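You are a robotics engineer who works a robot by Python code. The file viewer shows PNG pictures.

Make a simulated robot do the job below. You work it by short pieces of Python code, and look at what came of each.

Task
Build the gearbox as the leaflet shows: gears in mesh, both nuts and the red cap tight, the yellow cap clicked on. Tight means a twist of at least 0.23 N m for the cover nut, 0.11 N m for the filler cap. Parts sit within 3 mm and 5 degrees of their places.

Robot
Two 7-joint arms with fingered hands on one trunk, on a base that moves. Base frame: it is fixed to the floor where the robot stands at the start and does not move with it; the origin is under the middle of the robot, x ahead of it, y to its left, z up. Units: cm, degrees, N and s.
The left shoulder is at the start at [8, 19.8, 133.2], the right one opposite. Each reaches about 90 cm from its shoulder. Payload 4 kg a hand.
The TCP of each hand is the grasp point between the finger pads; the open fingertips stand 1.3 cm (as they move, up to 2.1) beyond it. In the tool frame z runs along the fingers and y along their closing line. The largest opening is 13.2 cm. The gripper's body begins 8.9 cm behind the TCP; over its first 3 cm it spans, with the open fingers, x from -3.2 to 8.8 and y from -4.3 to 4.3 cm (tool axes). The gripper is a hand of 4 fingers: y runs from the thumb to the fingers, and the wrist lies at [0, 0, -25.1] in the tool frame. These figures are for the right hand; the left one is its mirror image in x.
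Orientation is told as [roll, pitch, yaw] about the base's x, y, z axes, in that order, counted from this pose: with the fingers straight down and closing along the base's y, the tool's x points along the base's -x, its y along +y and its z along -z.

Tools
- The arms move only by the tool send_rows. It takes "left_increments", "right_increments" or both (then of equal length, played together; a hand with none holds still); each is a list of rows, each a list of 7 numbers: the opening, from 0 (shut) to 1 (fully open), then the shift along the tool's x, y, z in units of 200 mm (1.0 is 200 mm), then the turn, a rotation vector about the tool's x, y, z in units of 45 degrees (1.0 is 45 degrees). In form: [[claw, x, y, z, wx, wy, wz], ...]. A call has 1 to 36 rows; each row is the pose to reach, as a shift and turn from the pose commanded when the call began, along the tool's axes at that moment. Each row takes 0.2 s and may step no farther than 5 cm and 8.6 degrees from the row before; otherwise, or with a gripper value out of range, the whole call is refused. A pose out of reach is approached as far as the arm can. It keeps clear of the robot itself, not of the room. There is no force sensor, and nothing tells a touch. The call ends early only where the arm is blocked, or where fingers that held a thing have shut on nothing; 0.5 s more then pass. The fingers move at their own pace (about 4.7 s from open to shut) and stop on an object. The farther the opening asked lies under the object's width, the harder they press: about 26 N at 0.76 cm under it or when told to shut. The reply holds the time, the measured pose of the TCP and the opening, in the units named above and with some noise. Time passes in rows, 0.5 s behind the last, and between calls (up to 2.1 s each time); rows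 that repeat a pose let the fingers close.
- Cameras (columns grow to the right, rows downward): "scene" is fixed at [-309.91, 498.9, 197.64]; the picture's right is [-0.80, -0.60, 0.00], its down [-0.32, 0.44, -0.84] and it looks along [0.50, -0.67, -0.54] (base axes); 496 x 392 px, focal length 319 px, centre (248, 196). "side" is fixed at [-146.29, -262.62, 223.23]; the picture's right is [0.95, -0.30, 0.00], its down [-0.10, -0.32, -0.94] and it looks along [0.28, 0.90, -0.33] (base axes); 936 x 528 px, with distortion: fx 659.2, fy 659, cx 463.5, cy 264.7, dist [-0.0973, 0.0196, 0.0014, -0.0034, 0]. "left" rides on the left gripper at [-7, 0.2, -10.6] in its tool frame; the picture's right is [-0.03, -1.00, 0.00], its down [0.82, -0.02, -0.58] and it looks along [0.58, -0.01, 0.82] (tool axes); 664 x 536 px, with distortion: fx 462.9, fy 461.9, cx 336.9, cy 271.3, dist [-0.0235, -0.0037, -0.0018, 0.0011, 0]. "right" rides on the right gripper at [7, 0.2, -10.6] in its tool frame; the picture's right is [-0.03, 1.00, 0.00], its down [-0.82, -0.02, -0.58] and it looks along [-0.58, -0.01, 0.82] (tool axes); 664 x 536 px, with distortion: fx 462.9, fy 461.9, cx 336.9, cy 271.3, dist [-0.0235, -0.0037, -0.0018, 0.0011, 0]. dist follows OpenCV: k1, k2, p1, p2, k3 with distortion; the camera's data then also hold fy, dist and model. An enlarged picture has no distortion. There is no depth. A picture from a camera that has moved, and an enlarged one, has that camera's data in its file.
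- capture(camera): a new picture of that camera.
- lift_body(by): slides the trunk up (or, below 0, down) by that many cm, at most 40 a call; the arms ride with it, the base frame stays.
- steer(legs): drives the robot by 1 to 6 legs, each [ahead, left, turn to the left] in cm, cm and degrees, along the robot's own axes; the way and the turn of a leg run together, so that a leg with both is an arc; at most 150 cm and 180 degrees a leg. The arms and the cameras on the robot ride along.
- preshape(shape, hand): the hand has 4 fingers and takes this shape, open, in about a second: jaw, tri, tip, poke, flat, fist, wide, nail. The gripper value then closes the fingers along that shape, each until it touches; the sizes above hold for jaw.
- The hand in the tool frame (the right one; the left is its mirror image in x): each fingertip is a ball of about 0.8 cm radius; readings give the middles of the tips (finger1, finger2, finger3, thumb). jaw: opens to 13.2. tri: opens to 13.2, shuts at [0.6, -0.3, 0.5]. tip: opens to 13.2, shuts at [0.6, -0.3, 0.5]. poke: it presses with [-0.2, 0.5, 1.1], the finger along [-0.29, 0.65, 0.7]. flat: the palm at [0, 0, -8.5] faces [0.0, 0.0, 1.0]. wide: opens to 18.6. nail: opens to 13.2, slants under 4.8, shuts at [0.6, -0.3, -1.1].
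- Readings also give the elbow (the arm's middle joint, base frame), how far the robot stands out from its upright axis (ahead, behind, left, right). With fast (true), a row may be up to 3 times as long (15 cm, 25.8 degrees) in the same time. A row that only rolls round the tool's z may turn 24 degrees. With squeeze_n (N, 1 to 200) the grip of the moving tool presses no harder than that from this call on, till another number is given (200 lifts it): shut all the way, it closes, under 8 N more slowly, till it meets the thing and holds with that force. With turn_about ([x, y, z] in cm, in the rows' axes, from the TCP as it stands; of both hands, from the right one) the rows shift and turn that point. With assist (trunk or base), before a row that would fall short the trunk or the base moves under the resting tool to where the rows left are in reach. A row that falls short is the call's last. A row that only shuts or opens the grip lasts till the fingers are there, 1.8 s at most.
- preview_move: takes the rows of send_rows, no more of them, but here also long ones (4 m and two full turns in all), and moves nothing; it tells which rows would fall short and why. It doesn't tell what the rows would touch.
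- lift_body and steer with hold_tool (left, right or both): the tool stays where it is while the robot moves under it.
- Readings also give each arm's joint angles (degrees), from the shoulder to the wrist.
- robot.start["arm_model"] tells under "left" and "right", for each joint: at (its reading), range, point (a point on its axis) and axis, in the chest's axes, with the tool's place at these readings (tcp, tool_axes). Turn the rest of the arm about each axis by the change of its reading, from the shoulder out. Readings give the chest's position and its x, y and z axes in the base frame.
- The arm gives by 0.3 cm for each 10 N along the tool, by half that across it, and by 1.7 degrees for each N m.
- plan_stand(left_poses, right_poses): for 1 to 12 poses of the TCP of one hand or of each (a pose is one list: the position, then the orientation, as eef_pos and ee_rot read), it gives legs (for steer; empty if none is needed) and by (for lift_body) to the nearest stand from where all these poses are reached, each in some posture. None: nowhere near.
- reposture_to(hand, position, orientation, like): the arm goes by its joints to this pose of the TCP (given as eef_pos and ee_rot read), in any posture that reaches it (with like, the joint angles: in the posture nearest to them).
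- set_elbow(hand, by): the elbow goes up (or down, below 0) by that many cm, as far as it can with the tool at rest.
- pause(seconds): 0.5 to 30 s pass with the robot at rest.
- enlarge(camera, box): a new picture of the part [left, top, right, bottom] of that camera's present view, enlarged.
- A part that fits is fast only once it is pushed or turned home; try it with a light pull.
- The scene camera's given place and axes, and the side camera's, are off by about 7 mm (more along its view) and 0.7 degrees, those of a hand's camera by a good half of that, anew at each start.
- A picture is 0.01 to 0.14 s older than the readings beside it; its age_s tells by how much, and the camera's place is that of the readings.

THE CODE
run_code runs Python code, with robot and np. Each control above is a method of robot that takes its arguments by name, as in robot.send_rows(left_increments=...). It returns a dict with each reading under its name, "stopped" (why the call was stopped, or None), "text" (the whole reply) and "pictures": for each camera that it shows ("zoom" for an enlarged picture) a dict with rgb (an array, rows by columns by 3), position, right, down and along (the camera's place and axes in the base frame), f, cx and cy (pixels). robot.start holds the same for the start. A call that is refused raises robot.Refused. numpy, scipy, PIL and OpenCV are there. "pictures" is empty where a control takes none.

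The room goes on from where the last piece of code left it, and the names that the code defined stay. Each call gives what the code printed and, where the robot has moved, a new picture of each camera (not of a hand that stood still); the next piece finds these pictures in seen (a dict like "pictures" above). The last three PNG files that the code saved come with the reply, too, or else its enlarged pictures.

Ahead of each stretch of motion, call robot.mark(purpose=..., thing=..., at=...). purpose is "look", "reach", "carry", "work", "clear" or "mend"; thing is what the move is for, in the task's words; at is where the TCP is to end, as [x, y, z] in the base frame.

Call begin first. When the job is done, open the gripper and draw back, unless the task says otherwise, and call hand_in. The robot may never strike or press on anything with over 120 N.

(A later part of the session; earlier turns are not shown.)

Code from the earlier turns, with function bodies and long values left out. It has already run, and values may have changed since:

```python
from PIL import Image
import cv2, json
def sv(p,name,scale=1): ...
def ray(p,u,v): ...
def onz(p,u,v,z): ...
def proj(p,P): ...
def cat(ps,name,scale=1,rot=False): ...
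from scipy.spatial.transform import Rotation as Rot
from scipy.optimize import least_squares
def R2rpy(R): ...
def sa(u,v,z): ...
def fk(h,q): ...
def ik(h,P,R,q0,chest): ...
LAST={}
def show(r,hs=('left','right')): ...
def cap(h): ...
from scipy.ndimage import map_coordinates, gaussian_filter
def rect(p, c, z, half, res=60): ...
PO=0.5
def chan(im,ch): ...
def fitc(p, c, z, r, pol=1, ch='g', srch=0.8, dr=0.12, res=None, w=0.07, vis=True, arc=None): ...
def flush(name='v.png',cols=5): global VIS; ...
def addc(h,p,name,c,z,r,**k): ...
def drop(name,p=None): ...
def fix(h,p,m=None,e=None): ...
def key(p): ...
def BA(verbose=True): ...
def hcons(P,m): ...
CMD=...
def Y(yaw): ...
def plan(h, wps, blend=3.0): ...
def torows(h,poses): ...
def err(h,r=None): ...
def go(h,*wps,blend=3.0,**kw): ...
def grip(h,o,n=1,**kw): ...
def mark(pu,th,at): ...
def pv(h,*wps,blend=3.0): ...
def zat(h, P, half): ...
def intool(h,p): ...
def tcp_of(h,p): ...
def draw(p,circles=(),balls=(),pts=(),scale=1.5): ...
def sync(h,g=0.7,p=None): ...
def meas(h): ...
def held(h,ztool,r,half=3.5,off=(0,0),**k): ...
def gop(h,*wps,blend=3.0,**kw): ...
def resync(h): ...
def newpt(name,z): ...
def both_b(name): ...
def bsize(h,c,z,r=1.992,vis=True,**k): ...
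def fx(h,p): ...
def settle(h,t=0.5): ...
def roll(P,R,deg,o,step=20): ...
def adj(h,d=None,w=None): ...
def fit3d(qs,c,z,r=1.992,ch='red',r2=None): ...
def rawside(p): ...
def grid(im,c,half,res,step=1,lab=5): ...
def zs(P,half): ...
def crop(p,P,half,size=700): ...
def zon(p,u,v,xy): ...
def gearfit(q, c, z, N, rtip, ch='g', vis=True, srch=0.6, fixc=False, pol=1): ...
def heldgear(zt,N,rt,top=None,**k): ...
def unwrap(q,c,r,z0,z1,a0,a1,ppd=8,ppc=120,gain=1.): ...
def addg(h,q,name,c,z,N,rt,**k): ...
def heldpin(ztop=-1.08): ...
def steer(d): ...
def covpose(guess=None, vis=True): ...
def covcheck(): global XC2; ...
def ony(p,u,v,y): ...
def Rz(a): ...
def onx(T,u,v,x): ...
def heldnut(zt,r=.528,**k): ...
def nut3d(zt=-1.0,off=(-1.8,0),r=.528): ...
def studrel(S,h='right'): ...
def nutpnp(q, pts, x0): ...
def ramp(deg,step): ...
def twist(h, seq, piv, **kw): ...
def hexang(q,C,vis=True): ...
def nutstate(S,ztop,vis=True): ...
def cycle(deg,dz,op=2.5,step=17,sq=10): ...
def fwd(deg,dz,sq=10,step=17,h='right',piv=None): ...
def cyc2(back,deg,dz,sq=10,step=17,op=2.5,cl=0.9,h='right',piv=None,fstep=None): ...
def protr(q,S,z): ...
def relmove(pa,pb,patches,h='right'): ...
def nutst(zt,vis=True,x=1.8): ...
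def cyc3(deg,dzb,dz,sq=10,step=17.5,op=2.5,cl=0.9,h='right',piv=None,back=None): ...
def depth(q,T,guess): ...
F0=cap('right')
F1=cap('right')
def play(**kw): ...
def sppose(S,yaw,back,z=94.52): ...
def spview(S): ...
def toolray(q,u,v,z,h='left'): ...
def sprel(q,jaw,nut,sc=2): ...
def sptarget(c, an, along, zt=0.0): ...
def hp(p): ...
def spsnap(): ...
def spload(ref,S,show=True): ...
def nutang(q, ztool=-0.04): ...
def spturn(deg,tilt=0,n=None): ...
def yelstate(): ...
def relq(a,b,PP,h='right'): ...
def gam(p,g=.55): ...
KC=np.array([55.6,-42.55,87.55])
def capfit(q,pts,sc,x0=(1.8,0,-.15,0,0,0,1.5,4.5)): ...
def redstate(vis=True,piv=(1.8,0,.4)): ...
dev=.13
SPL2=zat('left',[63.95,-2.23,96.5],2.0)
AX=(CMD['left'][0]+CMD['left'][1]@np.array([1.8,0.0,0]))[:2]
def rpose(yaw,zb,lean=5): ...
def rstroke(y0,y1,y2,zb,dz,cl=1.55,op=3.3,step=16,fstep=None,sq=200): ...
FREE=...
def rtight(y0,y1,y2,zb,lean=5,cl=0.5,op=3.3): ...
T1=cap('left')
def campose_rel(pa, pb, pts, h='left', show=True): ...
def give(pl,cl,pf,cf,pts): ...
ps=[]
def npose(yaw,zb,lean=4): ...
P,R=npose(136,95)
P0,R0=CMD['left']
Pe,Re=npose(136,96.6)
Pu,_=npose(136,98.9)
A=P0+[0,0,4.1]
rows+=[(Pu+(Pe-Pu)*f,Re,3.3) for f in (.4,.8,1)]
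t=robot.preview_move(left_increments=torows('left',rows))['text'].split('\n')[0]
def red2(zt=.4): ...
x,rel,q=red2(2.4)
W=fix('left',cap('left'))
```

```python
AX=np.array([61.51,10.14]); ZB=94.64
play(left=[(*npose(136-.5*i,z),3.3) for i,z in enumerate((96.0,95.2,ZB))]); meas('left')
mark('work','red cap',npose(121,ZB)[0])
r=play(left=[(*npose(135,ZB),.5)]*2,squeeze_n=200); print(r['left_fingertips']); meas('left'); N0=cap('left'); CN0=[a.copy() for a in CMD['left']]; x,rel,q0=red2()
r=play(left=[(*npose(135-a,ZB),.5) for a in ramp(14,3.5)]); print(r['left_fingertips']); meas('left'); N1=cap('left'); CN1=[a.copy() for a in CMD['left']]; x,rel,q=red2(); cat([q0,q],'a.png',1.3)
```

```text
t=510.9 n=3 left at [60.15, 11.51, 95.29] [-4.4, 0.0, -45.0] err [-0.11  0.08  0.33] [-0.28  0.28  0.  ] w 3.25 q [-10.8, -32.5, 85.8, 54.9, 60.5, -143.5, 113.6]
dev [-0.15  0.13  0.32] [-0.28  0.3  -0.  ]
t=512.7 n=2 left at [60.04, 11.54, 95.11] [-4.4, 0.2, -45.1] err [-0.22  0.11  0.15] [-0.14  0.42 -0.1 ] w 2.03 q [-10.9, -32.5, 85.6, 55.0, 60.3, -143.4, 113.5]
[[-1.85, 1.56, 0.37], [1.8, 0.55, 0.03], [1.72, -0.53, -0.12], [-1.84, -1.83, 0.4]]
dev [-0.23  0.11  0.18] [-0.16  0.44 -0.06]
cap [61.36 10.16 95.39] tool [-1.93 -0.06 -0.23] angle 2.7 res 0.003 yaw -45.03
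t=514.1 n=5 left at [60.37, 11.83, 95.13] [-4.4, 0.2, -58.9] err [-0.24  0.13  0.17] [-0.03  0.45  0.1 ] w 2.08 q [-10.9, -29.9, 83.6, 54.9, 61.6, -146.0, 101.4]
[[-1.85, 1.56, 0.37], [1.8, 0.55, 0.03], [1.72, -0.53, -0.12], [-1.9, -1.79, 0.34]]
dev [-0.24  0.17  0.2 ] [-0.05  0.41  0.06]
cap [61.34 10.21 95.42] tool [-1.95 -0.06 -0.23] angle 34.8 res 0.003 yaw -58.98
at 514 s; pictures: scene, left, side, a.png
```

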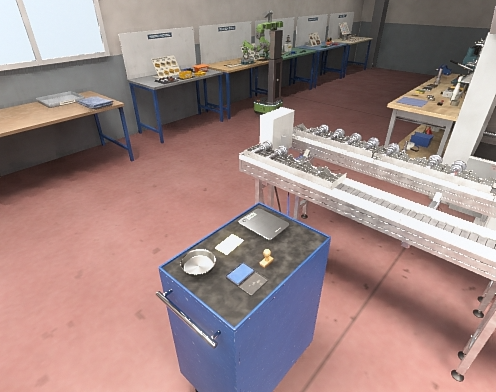

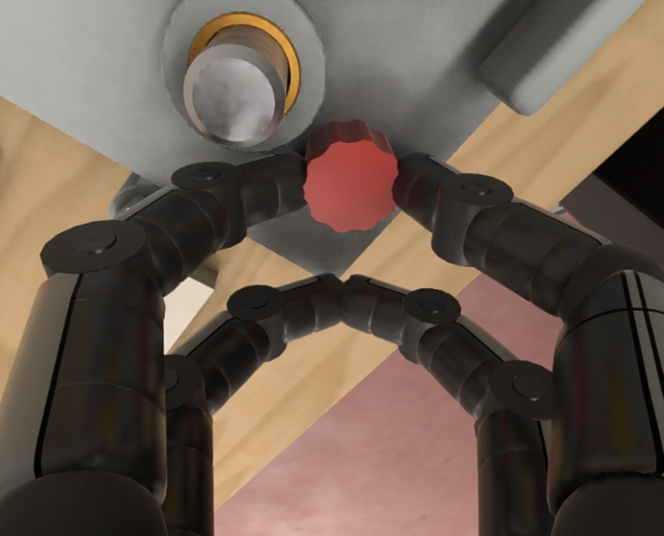

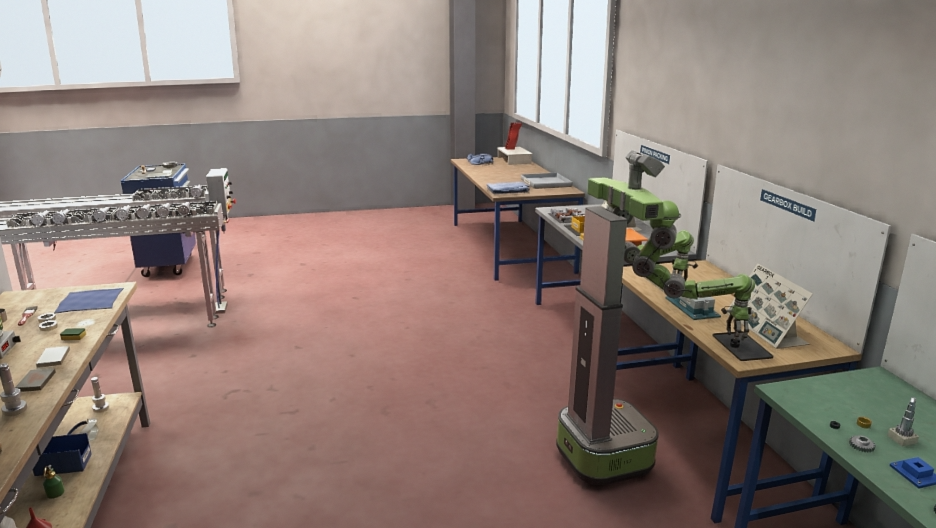

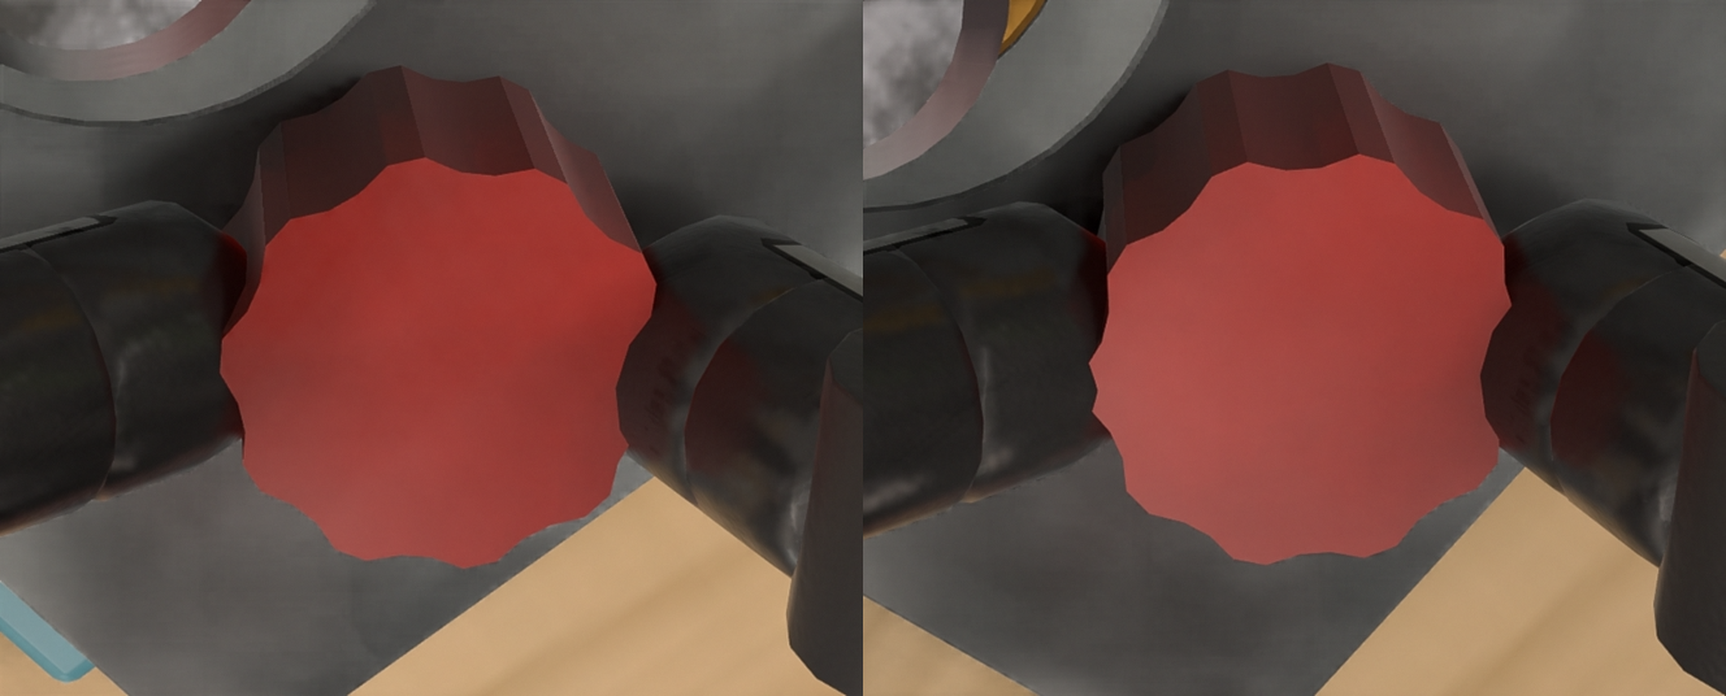

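```python
def fshift(pa,pb,pts,h):
    ga,gb=[np.log(cv2.cvtColor(np.asarray(p['rgb']).astype('uint8'),cv2.COLOR_RGB2GRAY).astype('float32')+20) for p in (pa,pb)]; qa=fix(h,pa); out=[]
    for u,v,su,sv_,z in pts:
        t=ga[v-sv_:v+sv_+1,u-su:u+su+1]; m=cv2.matchTemplate(gb[v-sv_-8:v+sv_+9,u-su-8:u+su+9],t,cv2.TM_CCOEFF_NORMED); j=np.unravel_index(m.argmax(),m.shape)
        W=np.array([[1,0,u-su-8+j[1]],[0,1,v-sv_-8+j[0]]],'float32'); cc,W=cv2.findTransformECC(t,gb,W,cv2.MOTION_TRANSLATION,(3,100,1e-6),None,1); d=W[:,2]-[u-su,v-sv_]
        D=toolray(qa,u+d[0],v+d[1],z,h)-toolray(qa,u,v,z,h); print((u,v),d,round(cc,2),'dx %.3f dy %.3f'%(D[0],D[1])); out.append(D[0])
    print('differential %.3f'%(out[0]-out[1]))
print('nut 2'); fshift(F0,F1,[(146,197,22,9,-2.1),(478,188,22,9,-2.1)],'right')
print('red cap'); fshift(N0,N1,[(207,174,22,9,-1.4),(476,187,22,9,-1.4)],'left')
def strip(p,b): return np.asarray(Image.fromarray(np.asarray(p['rgb']).astype('uint8')).crop(b).resize(((b[2]-b[0])*4,(b[3]-b[1])*4),Image.BICUBIC))
Image.fromarray(np.vstack([strip(F0,(95,160,535,260)),strip(F1,(95,160,535,260)),strip(N0,(125,130,565,230)),strip(N1,(125,130,565,230))])).save('a.png')
PN=[(234,100,.9,97.0),(245,40,1.2,94.7),(512,100,.6,96.0),(170,20,.5,94.7),(125,186,.5,93.7),(212,272,.8,86.8),(560,210,.5,85.25)]
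```

```text
nut 2
(146, 197) [6.38 1.37] 0.97 dx -0.034 dy 0.124
(478, 188) [ 3.34 -0.76] 0.98 dx 0.015 dy 0.065
differential -0.049
red cap
(207, 174) [0.65 0.15] 0.72 dx 0.003 dy -0.014
(476, 187) [ 1.21 -2.42] 0.96 dx -0.060 dy -0.016
differential 0.063
at 514 s; pictures: a.png
```

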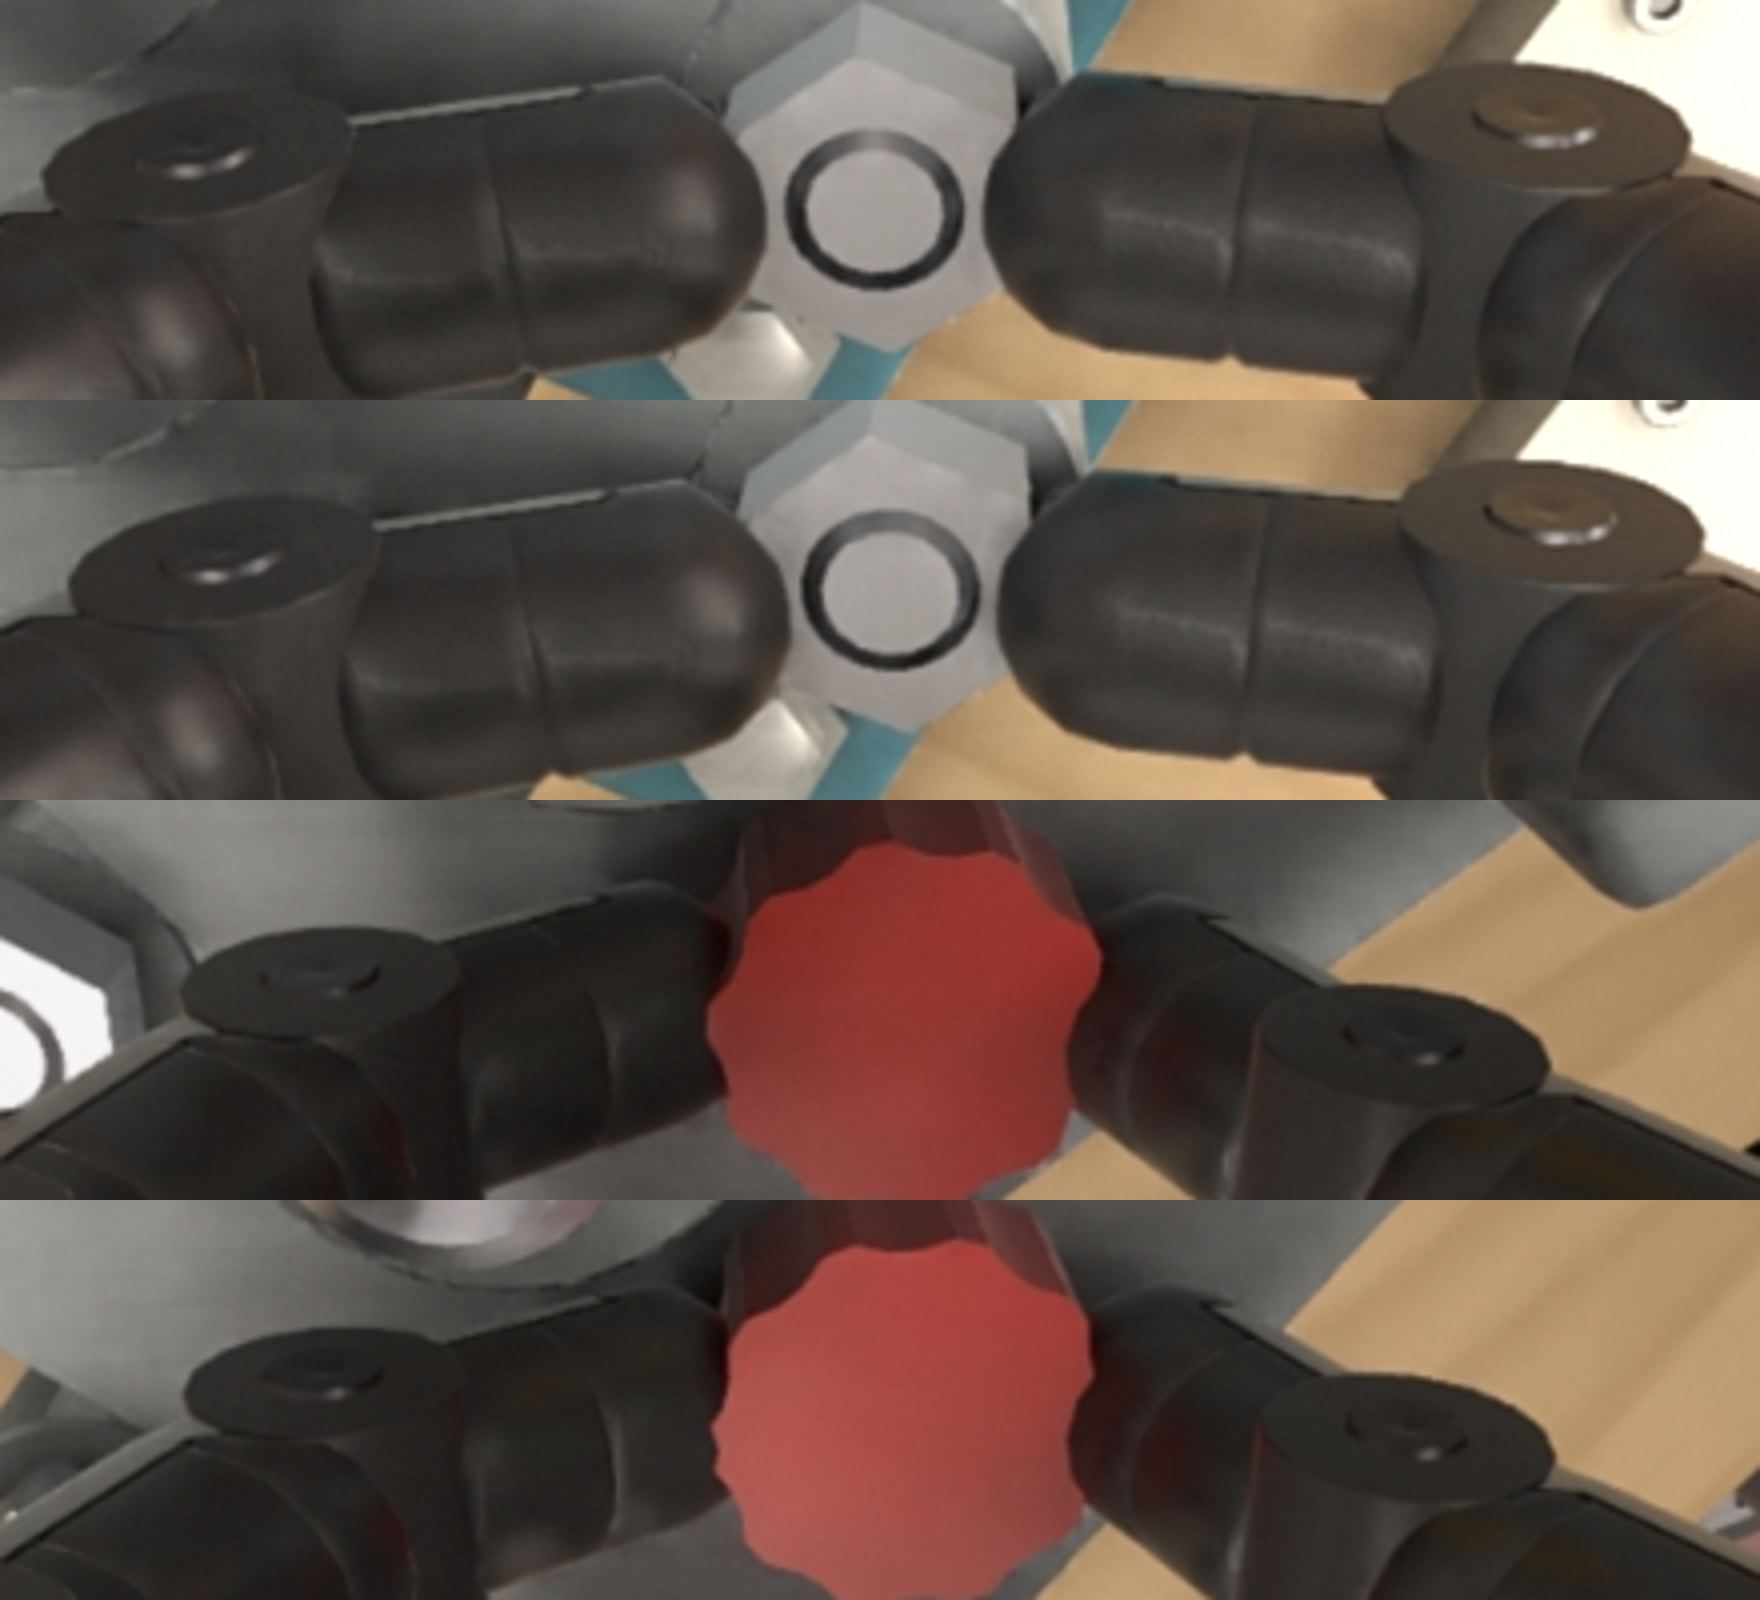

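```python
import inspect
x0,rel0,q0=red2()
mark('work','red cap',list(npose(121,ZB)[0]))
play(left=[(*npose(121,ZB+.1),3.3),(*npose(126,ZB+.3),3.3),(*npose(132,ZB+.3),3.3),(*npose(136,ZB),3.3)])
x1,rel1,q1=red2()
r=play(left=[(*npose(136,ZB),.5)]*2,squeeze_n=200); print(r['left_fingertips'])
x2,rel2,q2=red2()
cat([gam(q0),gam(q1),gam(q2)],'a.png',0.6)
```

```text
cap [61.34 10.21 95.42] tool [-1.95 -0.06 -0.23] angle 34.8 res 0.003 yaw -58.98
t=515.8 n=4 left at [60.05, 11.59, 95.21] [-4.2, 0.0, -44.5] err [-0.19  0.18  0.25] [-0.14  0.14 -0.5 ] w 3.38 q [-11.0, -33.4, 87.1, 54.1, 59.1, -142.0, 113.1]
cap [61.38 10.21 95.35] tool [-1.93 -0.05 -0.13] angle 35.4 res 0.003 yaw -44.50
t=517.1 n=2 left at [60.03, 11.63, 95.19] [-4.1, 0.1, -44.5] err [-0.21  0.22  0.23] [-0.    0.14 -0.5 ] w 2.03 q [-11.0, -33.5, 87.1, 54.1, 59.1, -142.0, 113.0]
[[-1.78, 1.77, 0.4], [1.81, 0.62, 0.0], [1.78, -0.65, 0.03], [-1.84, -1.79, 0.46]]
cap [61.4  10.23 95.37] tool [-1.97 -0.03 -0.19] angle 35.4 res 0.003 yaw -44.52
at 517 s; pictures: scene, left, side, a.png
```

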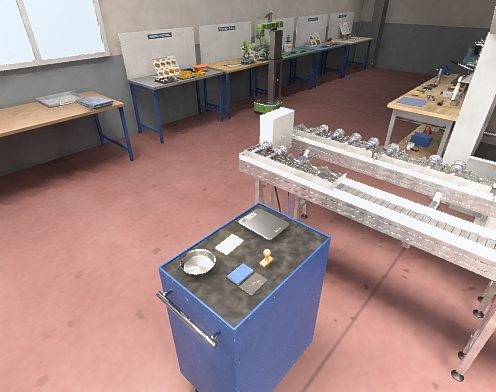

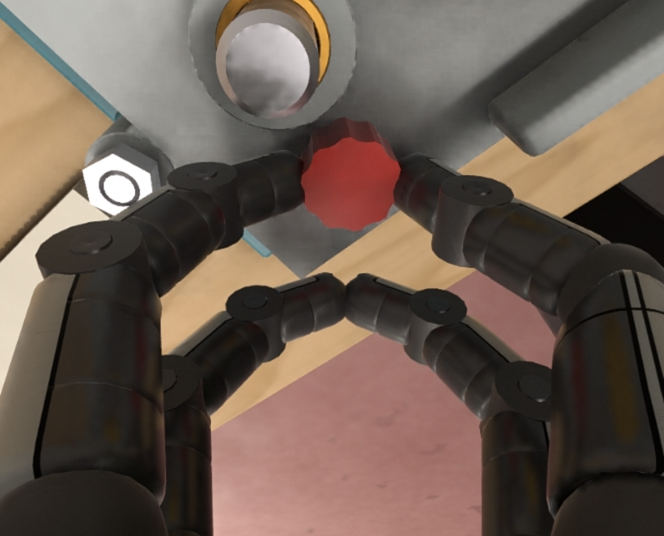

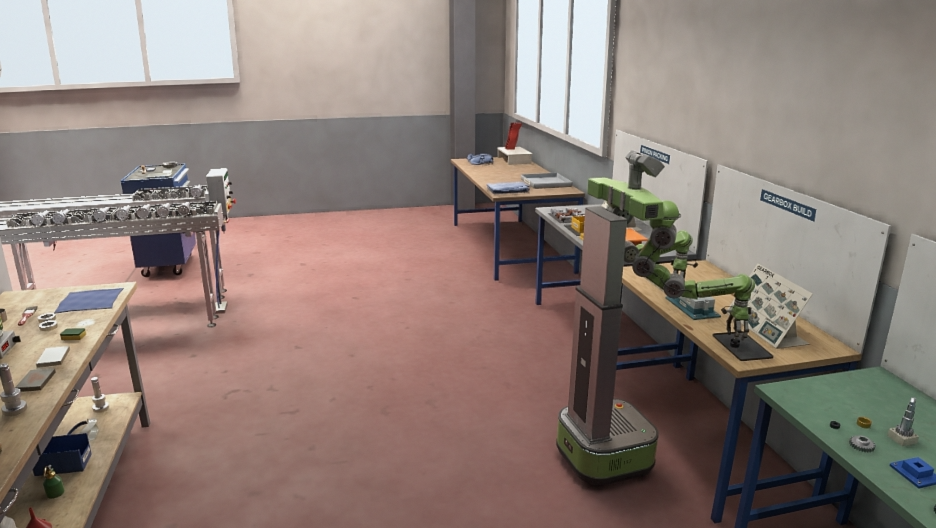

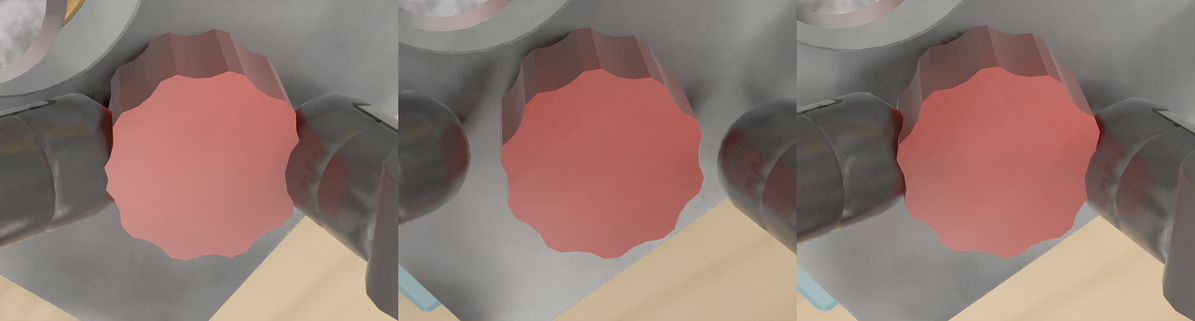

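```python
r=play(left=[(*npose(y,ZB),.5) for y in (133,130,127,124,121)]); print(r['left_fingertips'])
x3,rel3,q3=red2()
cat([gam(q2),gam(q3)],'a.png',0.8)
```

```text
t=518.4 n=5 left at [60.33, 11.77, 94.97] [-4.2, 0.1, -58.7] err [-0.28  0.07  0.01] [-0.02  0.22  0.3 ] w 2.02 q [-10.9, -30.9, 85.0, 54.0, 60.5, -144.6, 100.5]
[[-1.78, 1.77, 0.4], [1.83, 0.55, 0.0], [1.79, -0.51, -0.05], [-1.96, -1.68, 0.44]]
cap [61.32 10.14 95.37] tool [-2.   -0.01 -0.25] angle 35.0 res 0.003 yaw -58.61
at 518 s; pictures: scene, left, side, a.png
```

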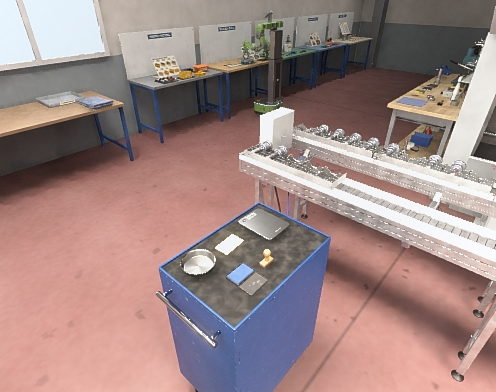

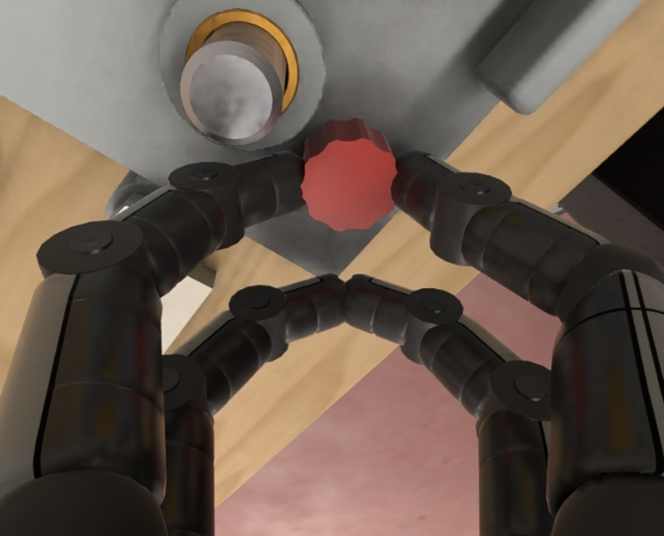

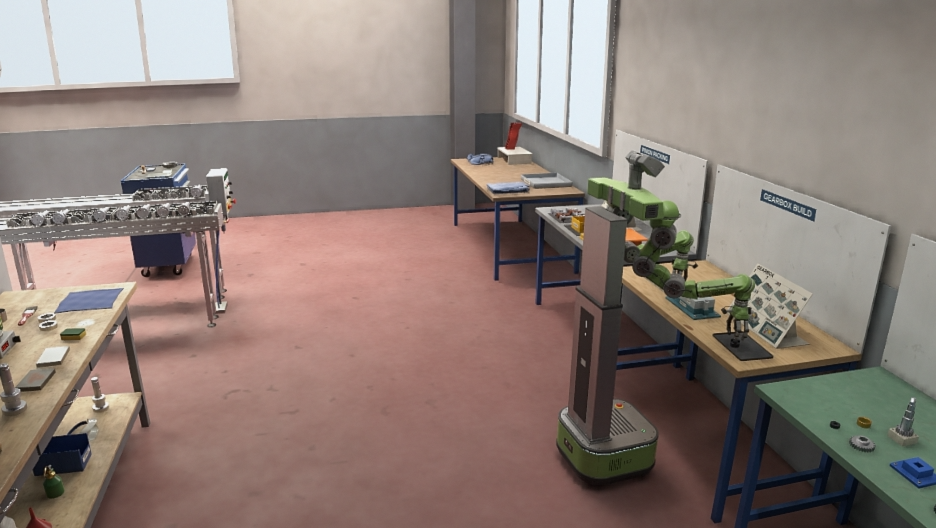

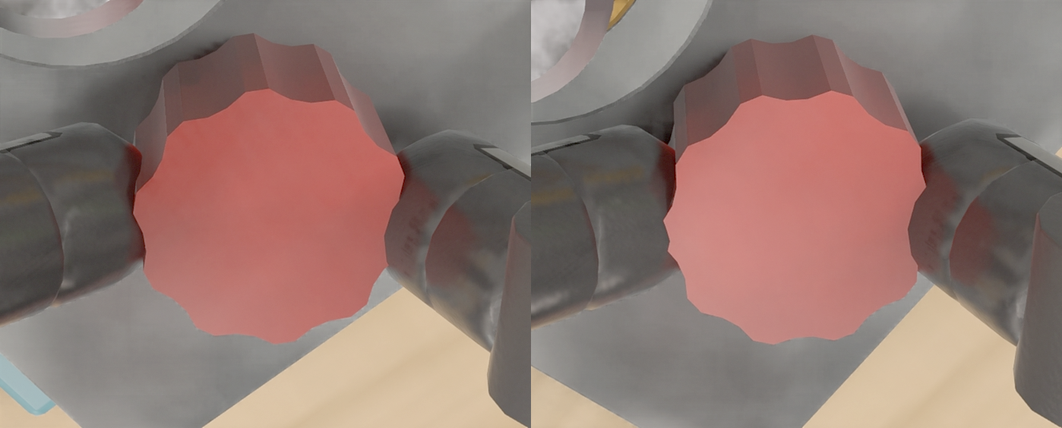

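```python
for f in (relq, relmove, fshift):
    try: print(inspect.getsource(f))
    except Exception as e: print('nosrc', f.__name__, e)
HA=[cap('left') for i in range(12)]
ya=[R2rpy(tcp_of('left',p)[1])[2] for p in HA]; print(np.mean(ya),np.std(ya), np.mean([tcp_of('left',p)[0] for p in HA],0))
```

```text
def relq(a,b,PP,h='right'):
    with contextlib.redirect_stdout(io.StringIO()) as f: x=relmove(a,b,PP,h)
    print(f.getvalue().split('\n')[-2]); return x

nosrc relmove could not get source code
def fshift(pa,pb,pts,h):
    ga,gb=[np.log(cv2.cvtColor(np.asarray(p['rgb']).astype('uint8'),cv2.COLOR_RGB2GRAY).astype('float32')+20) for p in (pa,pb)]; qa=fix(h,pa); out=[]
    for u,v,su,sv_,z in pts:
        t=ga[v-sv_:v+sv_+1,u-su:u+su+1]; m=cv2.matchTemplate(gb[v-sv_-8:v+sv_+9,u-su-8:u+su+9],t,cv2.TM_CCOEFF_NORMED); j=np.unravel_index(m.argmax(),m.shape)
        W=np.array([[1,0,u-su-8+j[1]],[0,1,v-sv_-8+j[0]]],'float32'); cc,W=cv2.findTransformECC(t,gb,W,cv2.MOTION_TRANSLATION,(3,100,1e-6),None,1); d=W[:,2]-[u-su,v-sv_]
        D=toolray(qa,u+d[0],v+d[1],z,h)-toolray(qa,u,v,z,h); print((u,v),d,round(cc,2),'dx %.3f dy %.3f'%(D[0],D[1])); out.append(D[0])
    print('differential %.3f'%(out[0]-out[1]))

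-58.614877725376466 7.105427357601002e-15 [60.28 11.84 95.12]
at 518 s; pictures: none, as the robot has not moved
```

```python
mark('clear','red cap',list(CMD['left'][0]))
r=grip('left',3.4,1)
HB=[cap('left') for i in range(12)]
def avg(H): return np.mean([np.asarray(p['rgb']).astype('float32') for p in H],0)
A,B=avg(HA),avg(HB)
ga,gb=[np.log(cv2.cvtColor(x,cv2.COLOR_RGB2GRAY)+20) for x in (A,B)]
qa=fix('left',HA[0])
pts=[(240,12,30,10,94.85),(300,60,14,25,94.85),(322,70,10,25,94.85),(228,60,40,14,97.0),(500,85,26,28,95.5),(600,35,30,25,95.0),(610,200,30,14,85),(430,400,25,25,0),(215,400,14,20,85),(345,255,22,14,93.8),(345,180,36,52,95.4)]
vis=A.copy().astype('uint8'); D=[]
for u,v,su,sv_,z in pts:
    t=ga[v-sv_:v+sv_+1,u-su:u+su+1]; W=np.array([[1,0,u-su],[0,1,v-sv_]],'float32')
    try:
        cc,W=cv2.findTransformECC(t,gb,W,cv2.MOTION_TRANSLATION,(3,200,1e-7),None,3); d=W[:,2]-[u-su,v-sv_]; print((u,v),d,round(cc,3)); D.append((u,v,z,d,cc))
    except Exception as e: print((u,v),'fail')
    cv2.rectangle(vis,(u-su,v-sv_),(u+su,v+sv_),(0,255,0),1)
Image.fromarray(np.hstack([vis,B.astype('uint8')])).save('a.png')
x4,rel4,q4=red2()
```

```text
t=519.8 n=1 left at [60.31, 11.79, 95.07] [-4.2, 0.0, -59.1] err [-0.3   0.09  0.11] [-0.1   0.17 -0.1 ] w 3.21 q [-10.8, -30.9, 85.0, 54.1, 60.6, -144.7, 100.2]
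tips [[-1.76, 2.4, 0.54], [1.83, 2.32, 0.46], [1.81, -2.37, 0.47], [-1.87, -2.49, 0.65]]
(240, 12) [-0.46  1.81] 0.962
(300, 60) [-1.15  1.29] 0.987
(322, 70) [-2.46  6.79] 0.942
(228, 60) [-0.39  1.53] 0.993
(500, 85) [-2.83 -2.65] 0.979
(600, 35) [-1.95 -6.27] 0.996
(610, 200) [ 0.91 -4.76] 0.999
(430, 400) [-25.62  10.43] 0.681
(215, 400) [ 45.46 -34.52] 0.648
(345, 255) [ 12.96 -10.67] 0.886
(345, 180) [-0.44 -1.43] 0.867
cap [61.29 10.22 95.22] tool [-1.98 -0.01 -0.13] angle 35.3 res 0.003 yaw -59.10
at 520 s; pictures: scene, left, side, a.png
```

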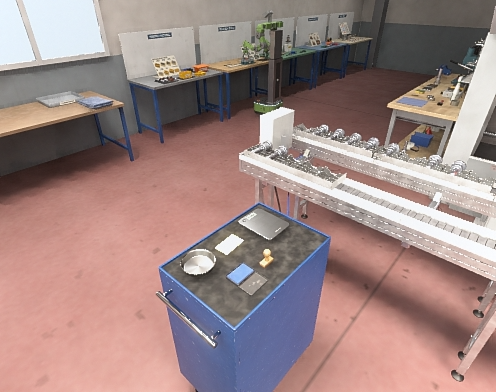

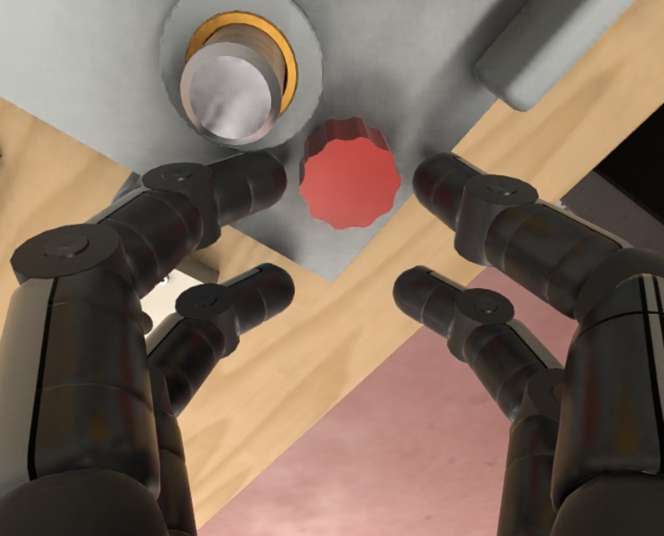

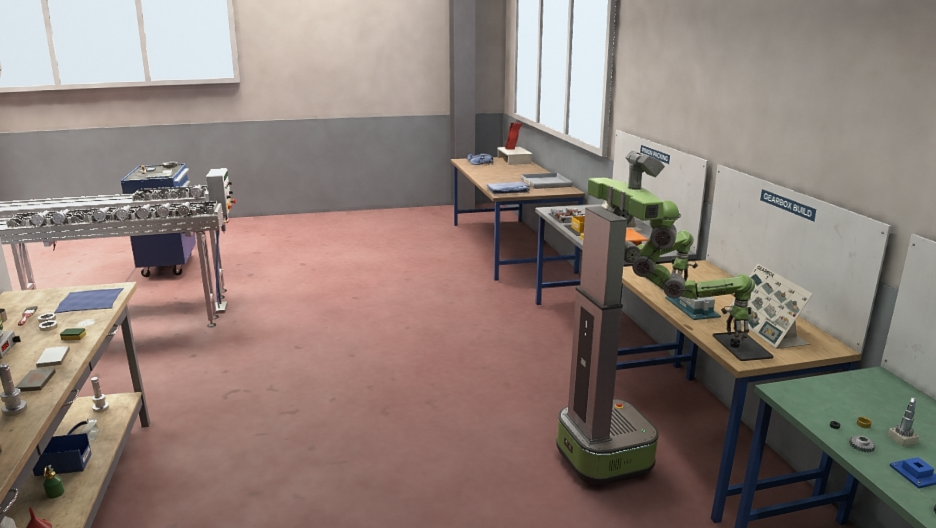

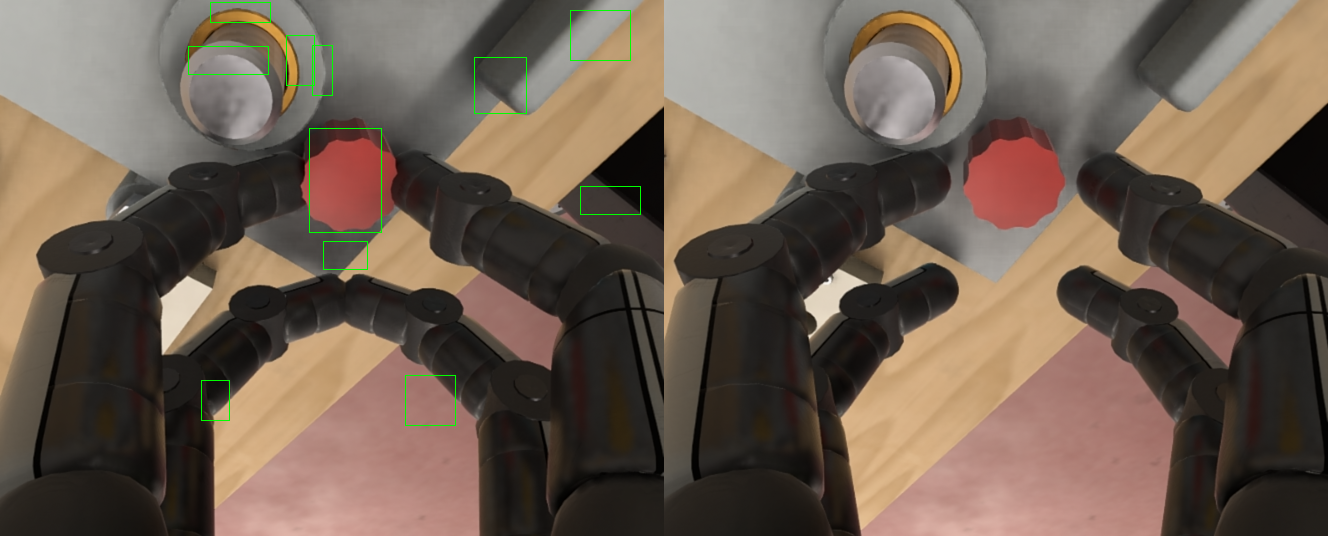

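```python
p=cap('right'); P_,R_=tcp_of('right',p); print(P_,KC)
z=zat('right',KC,3.2)
print(fitc(z,np.array(KC),87.55,2.1,pol=0,srch=0.4,dr=0.08))
flush()
cat([gam(z),gam(SPL2)],'b.png',1.0)
```

```text
[ 55.46 -42.8   91.42] [ 55.6  -42.55  87.55]
(array([ 55.51, -42.76,  87.55]), np.float64(2.065659725950466), np.float64(0.45))
at 520 s; pictures: v.png, b.png
```

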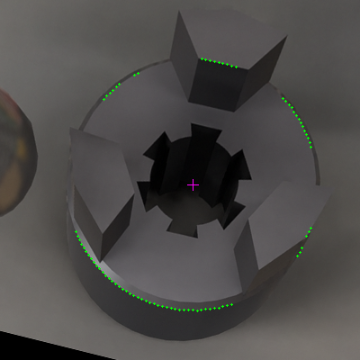

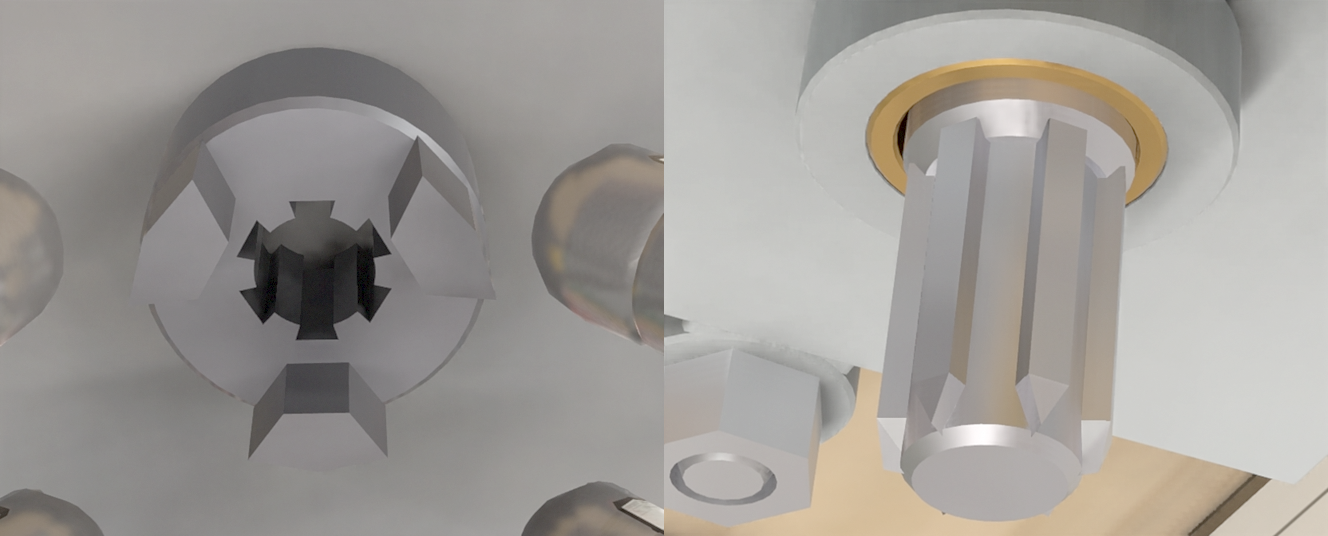

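```python
P=CMD['left'][0].copy()
mark('clear','red cap',[55,29,105])
gop('left',(P+[0,0,5.5],None,3.4,1.8),([55,29,105],None,6,4.0),blend=2.0)
mark('reach','coupling',[55.63,-42.52,87.5])
gop('right',([55.63,-42.52,87.5],None,4.3,1.2),blend=2.0)
meas('right')
held('right',0.0,2.07,half=3.2,pol=0,srch=0.4,dr=0.06); flush()
```

```text
Traceback (most recent call last):
  File "code198", line 3, in <module>
    gop('left',(P+[0,0,5.5],None,3.4,1.8),([55,29,105],None,6,4.0),blend=2.0)
    ~~~^^^^^^^^^^^^^^^^^^^^^^^^^^^^^^^^^^^^^^^^^^^^^^^^^^^^^^^^^^^^^^^^^^^^^^
  File "code24", line 4, in gop
    if 'every row' not in t: raise Exception(t)
                             ^^^^^^^^^^^^^^^^^^
Exception: left hand would fall short: row 5, 6, 7, 8, 9 (row 5: joint 3, 6 at its end (1 is at the shoulder); short by 1.8 cm and 0.0 degrees; no clear posture reaches the last pose from here; it does with the base -14.1 cm ahead and 14.1 to the left; it does with the tool turned by [29.0, -7.0, -2.0] degrees about the base axes; with assist the robot looks for a place from which the rows are in reach)
at 520 s; pictures: scene, side
```

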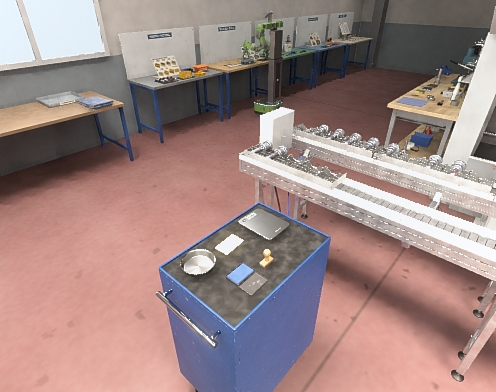

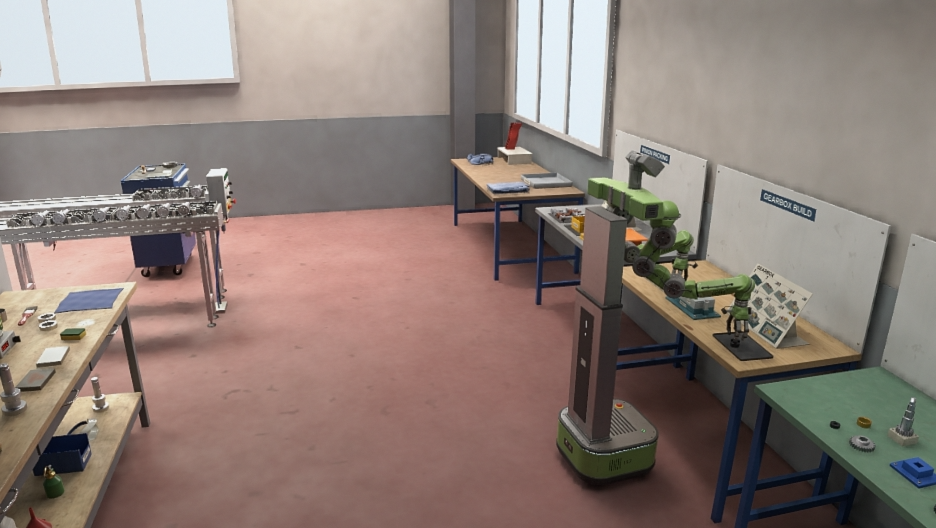

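```python
P=CMD['left'][0].copy()
for T in ([66,30,101],[64,28,101],[68,28,101],[63,32,100]):
    pl=plan('left',[(P+[0,0,4.5],None,3.4,1.8),(T,None,6,4.0)],2.0)
    print(T,robot.preview_move(left_increments=torows('left',pl))['text'].split('\n')[0][:300])
for yw in (25,-35):
    pl=plan('right',[([55.6,-42.5,87.5],None,4.3,2),([56,-41,96],None,4.3,3),([62,-14,102.5],yw,4.3,4.5),([64.1,-2.1,101.5],yw,4.3,3),([64.1,-2.1,96.5],yw,4.3,2)],2.0)
    print(yw,len(pl),robot.preview_move(right_increments=torows('right',pl))['text'].split('\n')[0][:400])
```

```text
[66, 30, 101] every row is in reach
[64, 28, 101] every row is in reach
[68, 28, 101] every row is in reach
[63, 32, 100] every row is in reach
25 19 every row is in reach
-35 19 every row is in reach
at 520 s; pictures: scene, side
```

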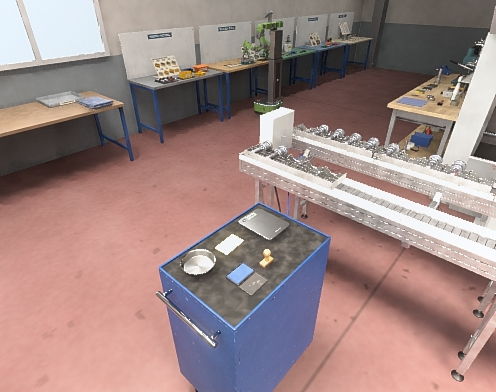

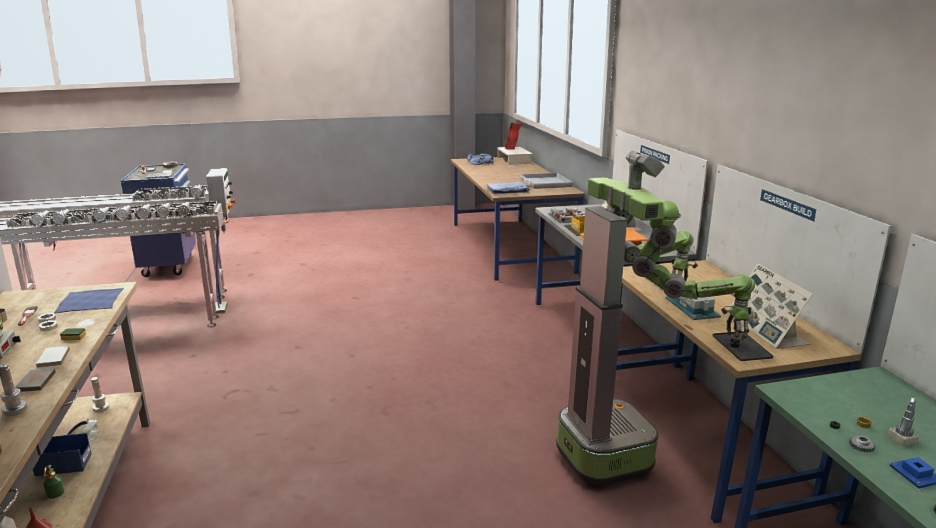

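```python
P=CMD['left'][0].copy()
mark('clear','red cap',[64,30,100.5])
gop('left',(P+[0,0,4.5],None,3.4,1.8),([64,30,100.5],None,6,4.0),blend=2.0)
mark('reach','coupling',[55.63,-42.52,87.5])
gop('right',([55.63,-42.52,87.5],None,4.3,1.2),blend=2.0)
meas('right')
held('right',0.0,2.07,half=3.2,pol=0,srch=0.4,dr=0.06); flush()
```

```text
t=522.2 n=9 left at [64.01, 30.11, 100.59] [-4.3, 0.0, -59.1] err [0.01 0.11 0.09] [-0.15  0.26 -0.1 ] w 5.84 q [15.7, -17.1, 88.7, 40.4, 69.1, -156.9, 83.4]
t=523.5 n=5 right at [55.54, -42.6, 87.56] [0.3, -0.3, -12.8] err [-0.09 -0.08  0.06] [ 0.23 -0.36  0.2 ] w 4.35 q [37.6, -24.4, 66.6, 59.2, 135.8, 126.4, 20.6]
dev [-0.1  -0.06  0.08] [ 0.28 -0.35  0.23]
in tool (by z) [ 0.04 -0.05 -0.  ] r 2.044 0.47 (by size) [-0.05 -0.06  0.14]
at 524 s; pictures: scene, right, left, side, v.png
```

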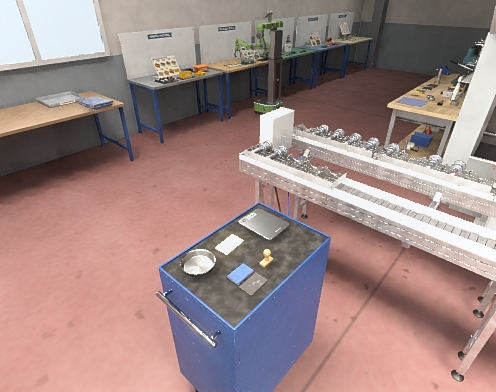

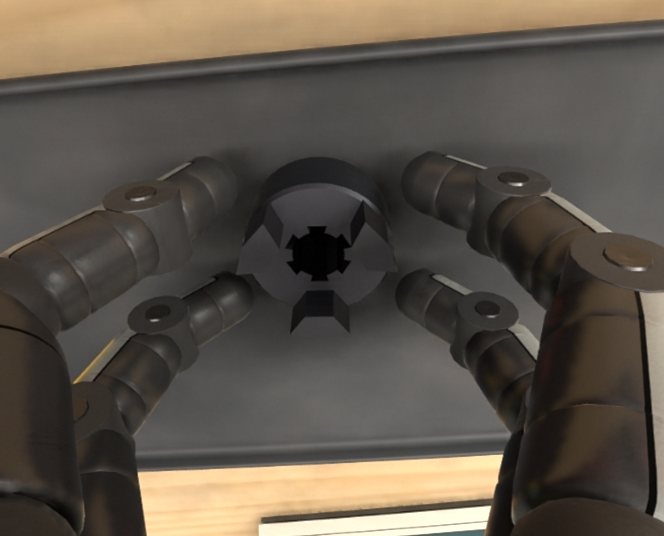

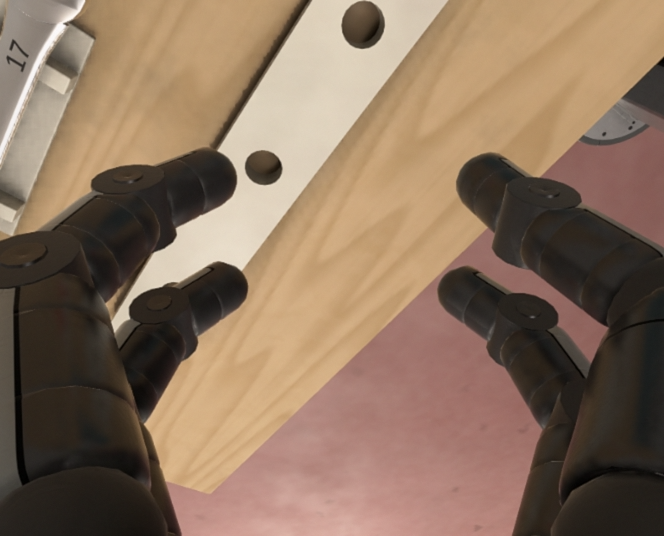

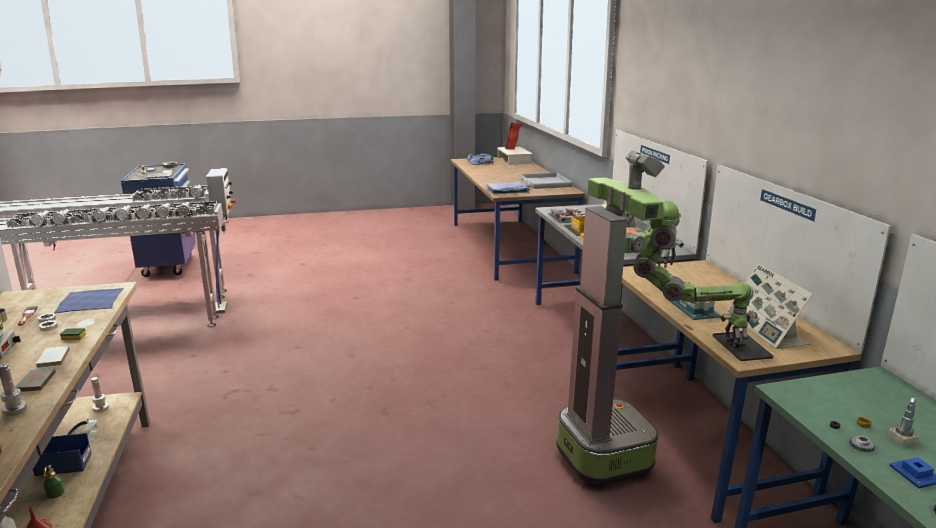

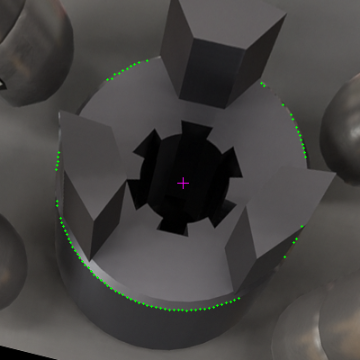

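```python
pts=np.array([onz(SPL2,u-664,v,97.3) for u,v in [(942,433),(1033,434),(1034,513),(943,514)]]); c=pts.mean(0); print(c)
d=pts-c; print(np.degrees(np.arctan2(d[:,1],d[:,0]))%60,np.hypot(d[:,0],d[:,1]))
e=pts[1]-pts[0]+pts[2]-pts[3]; print('phase',np.degrees(np.arctan2(e[1],e[0]))%60)
r=grip('right',2.0,2,squeeze_n=16)
held('right',0.0,2.05,half=3.2,pol=0,srch=0.4,dr=0.06); flush()
```

```text
[63.98 -2.38 97.3 ]
[19.43 21.81 20.99 21.57] [0.7  0.73 0.7  0.75]
phase 23.7233343763431
t=525.2 n=2 right at [55.54, -42.62, 87.56] [0.3, -0.2, -12.8] err [-0.09 -0.1   0.06] [ 0.25 -0.26  0.2 ] w 2.74 q [37.6, -24.5, 66.6, 59.3, 135.8, 126.3, 20.7]
tips [[1.83, 1.65, 0.49], [-1.83, 1.85, 0.38], [-1.78, -1.87, 0.39], [1.89, -1.8, 0.32]]
in tool (by z) [ 0.05 -0.08 -0.  ] r 2.039 0.34 (by size) [ 0.01 -0.08  0.06]
at 525 s; pictures: scene, right, side, v.png
```

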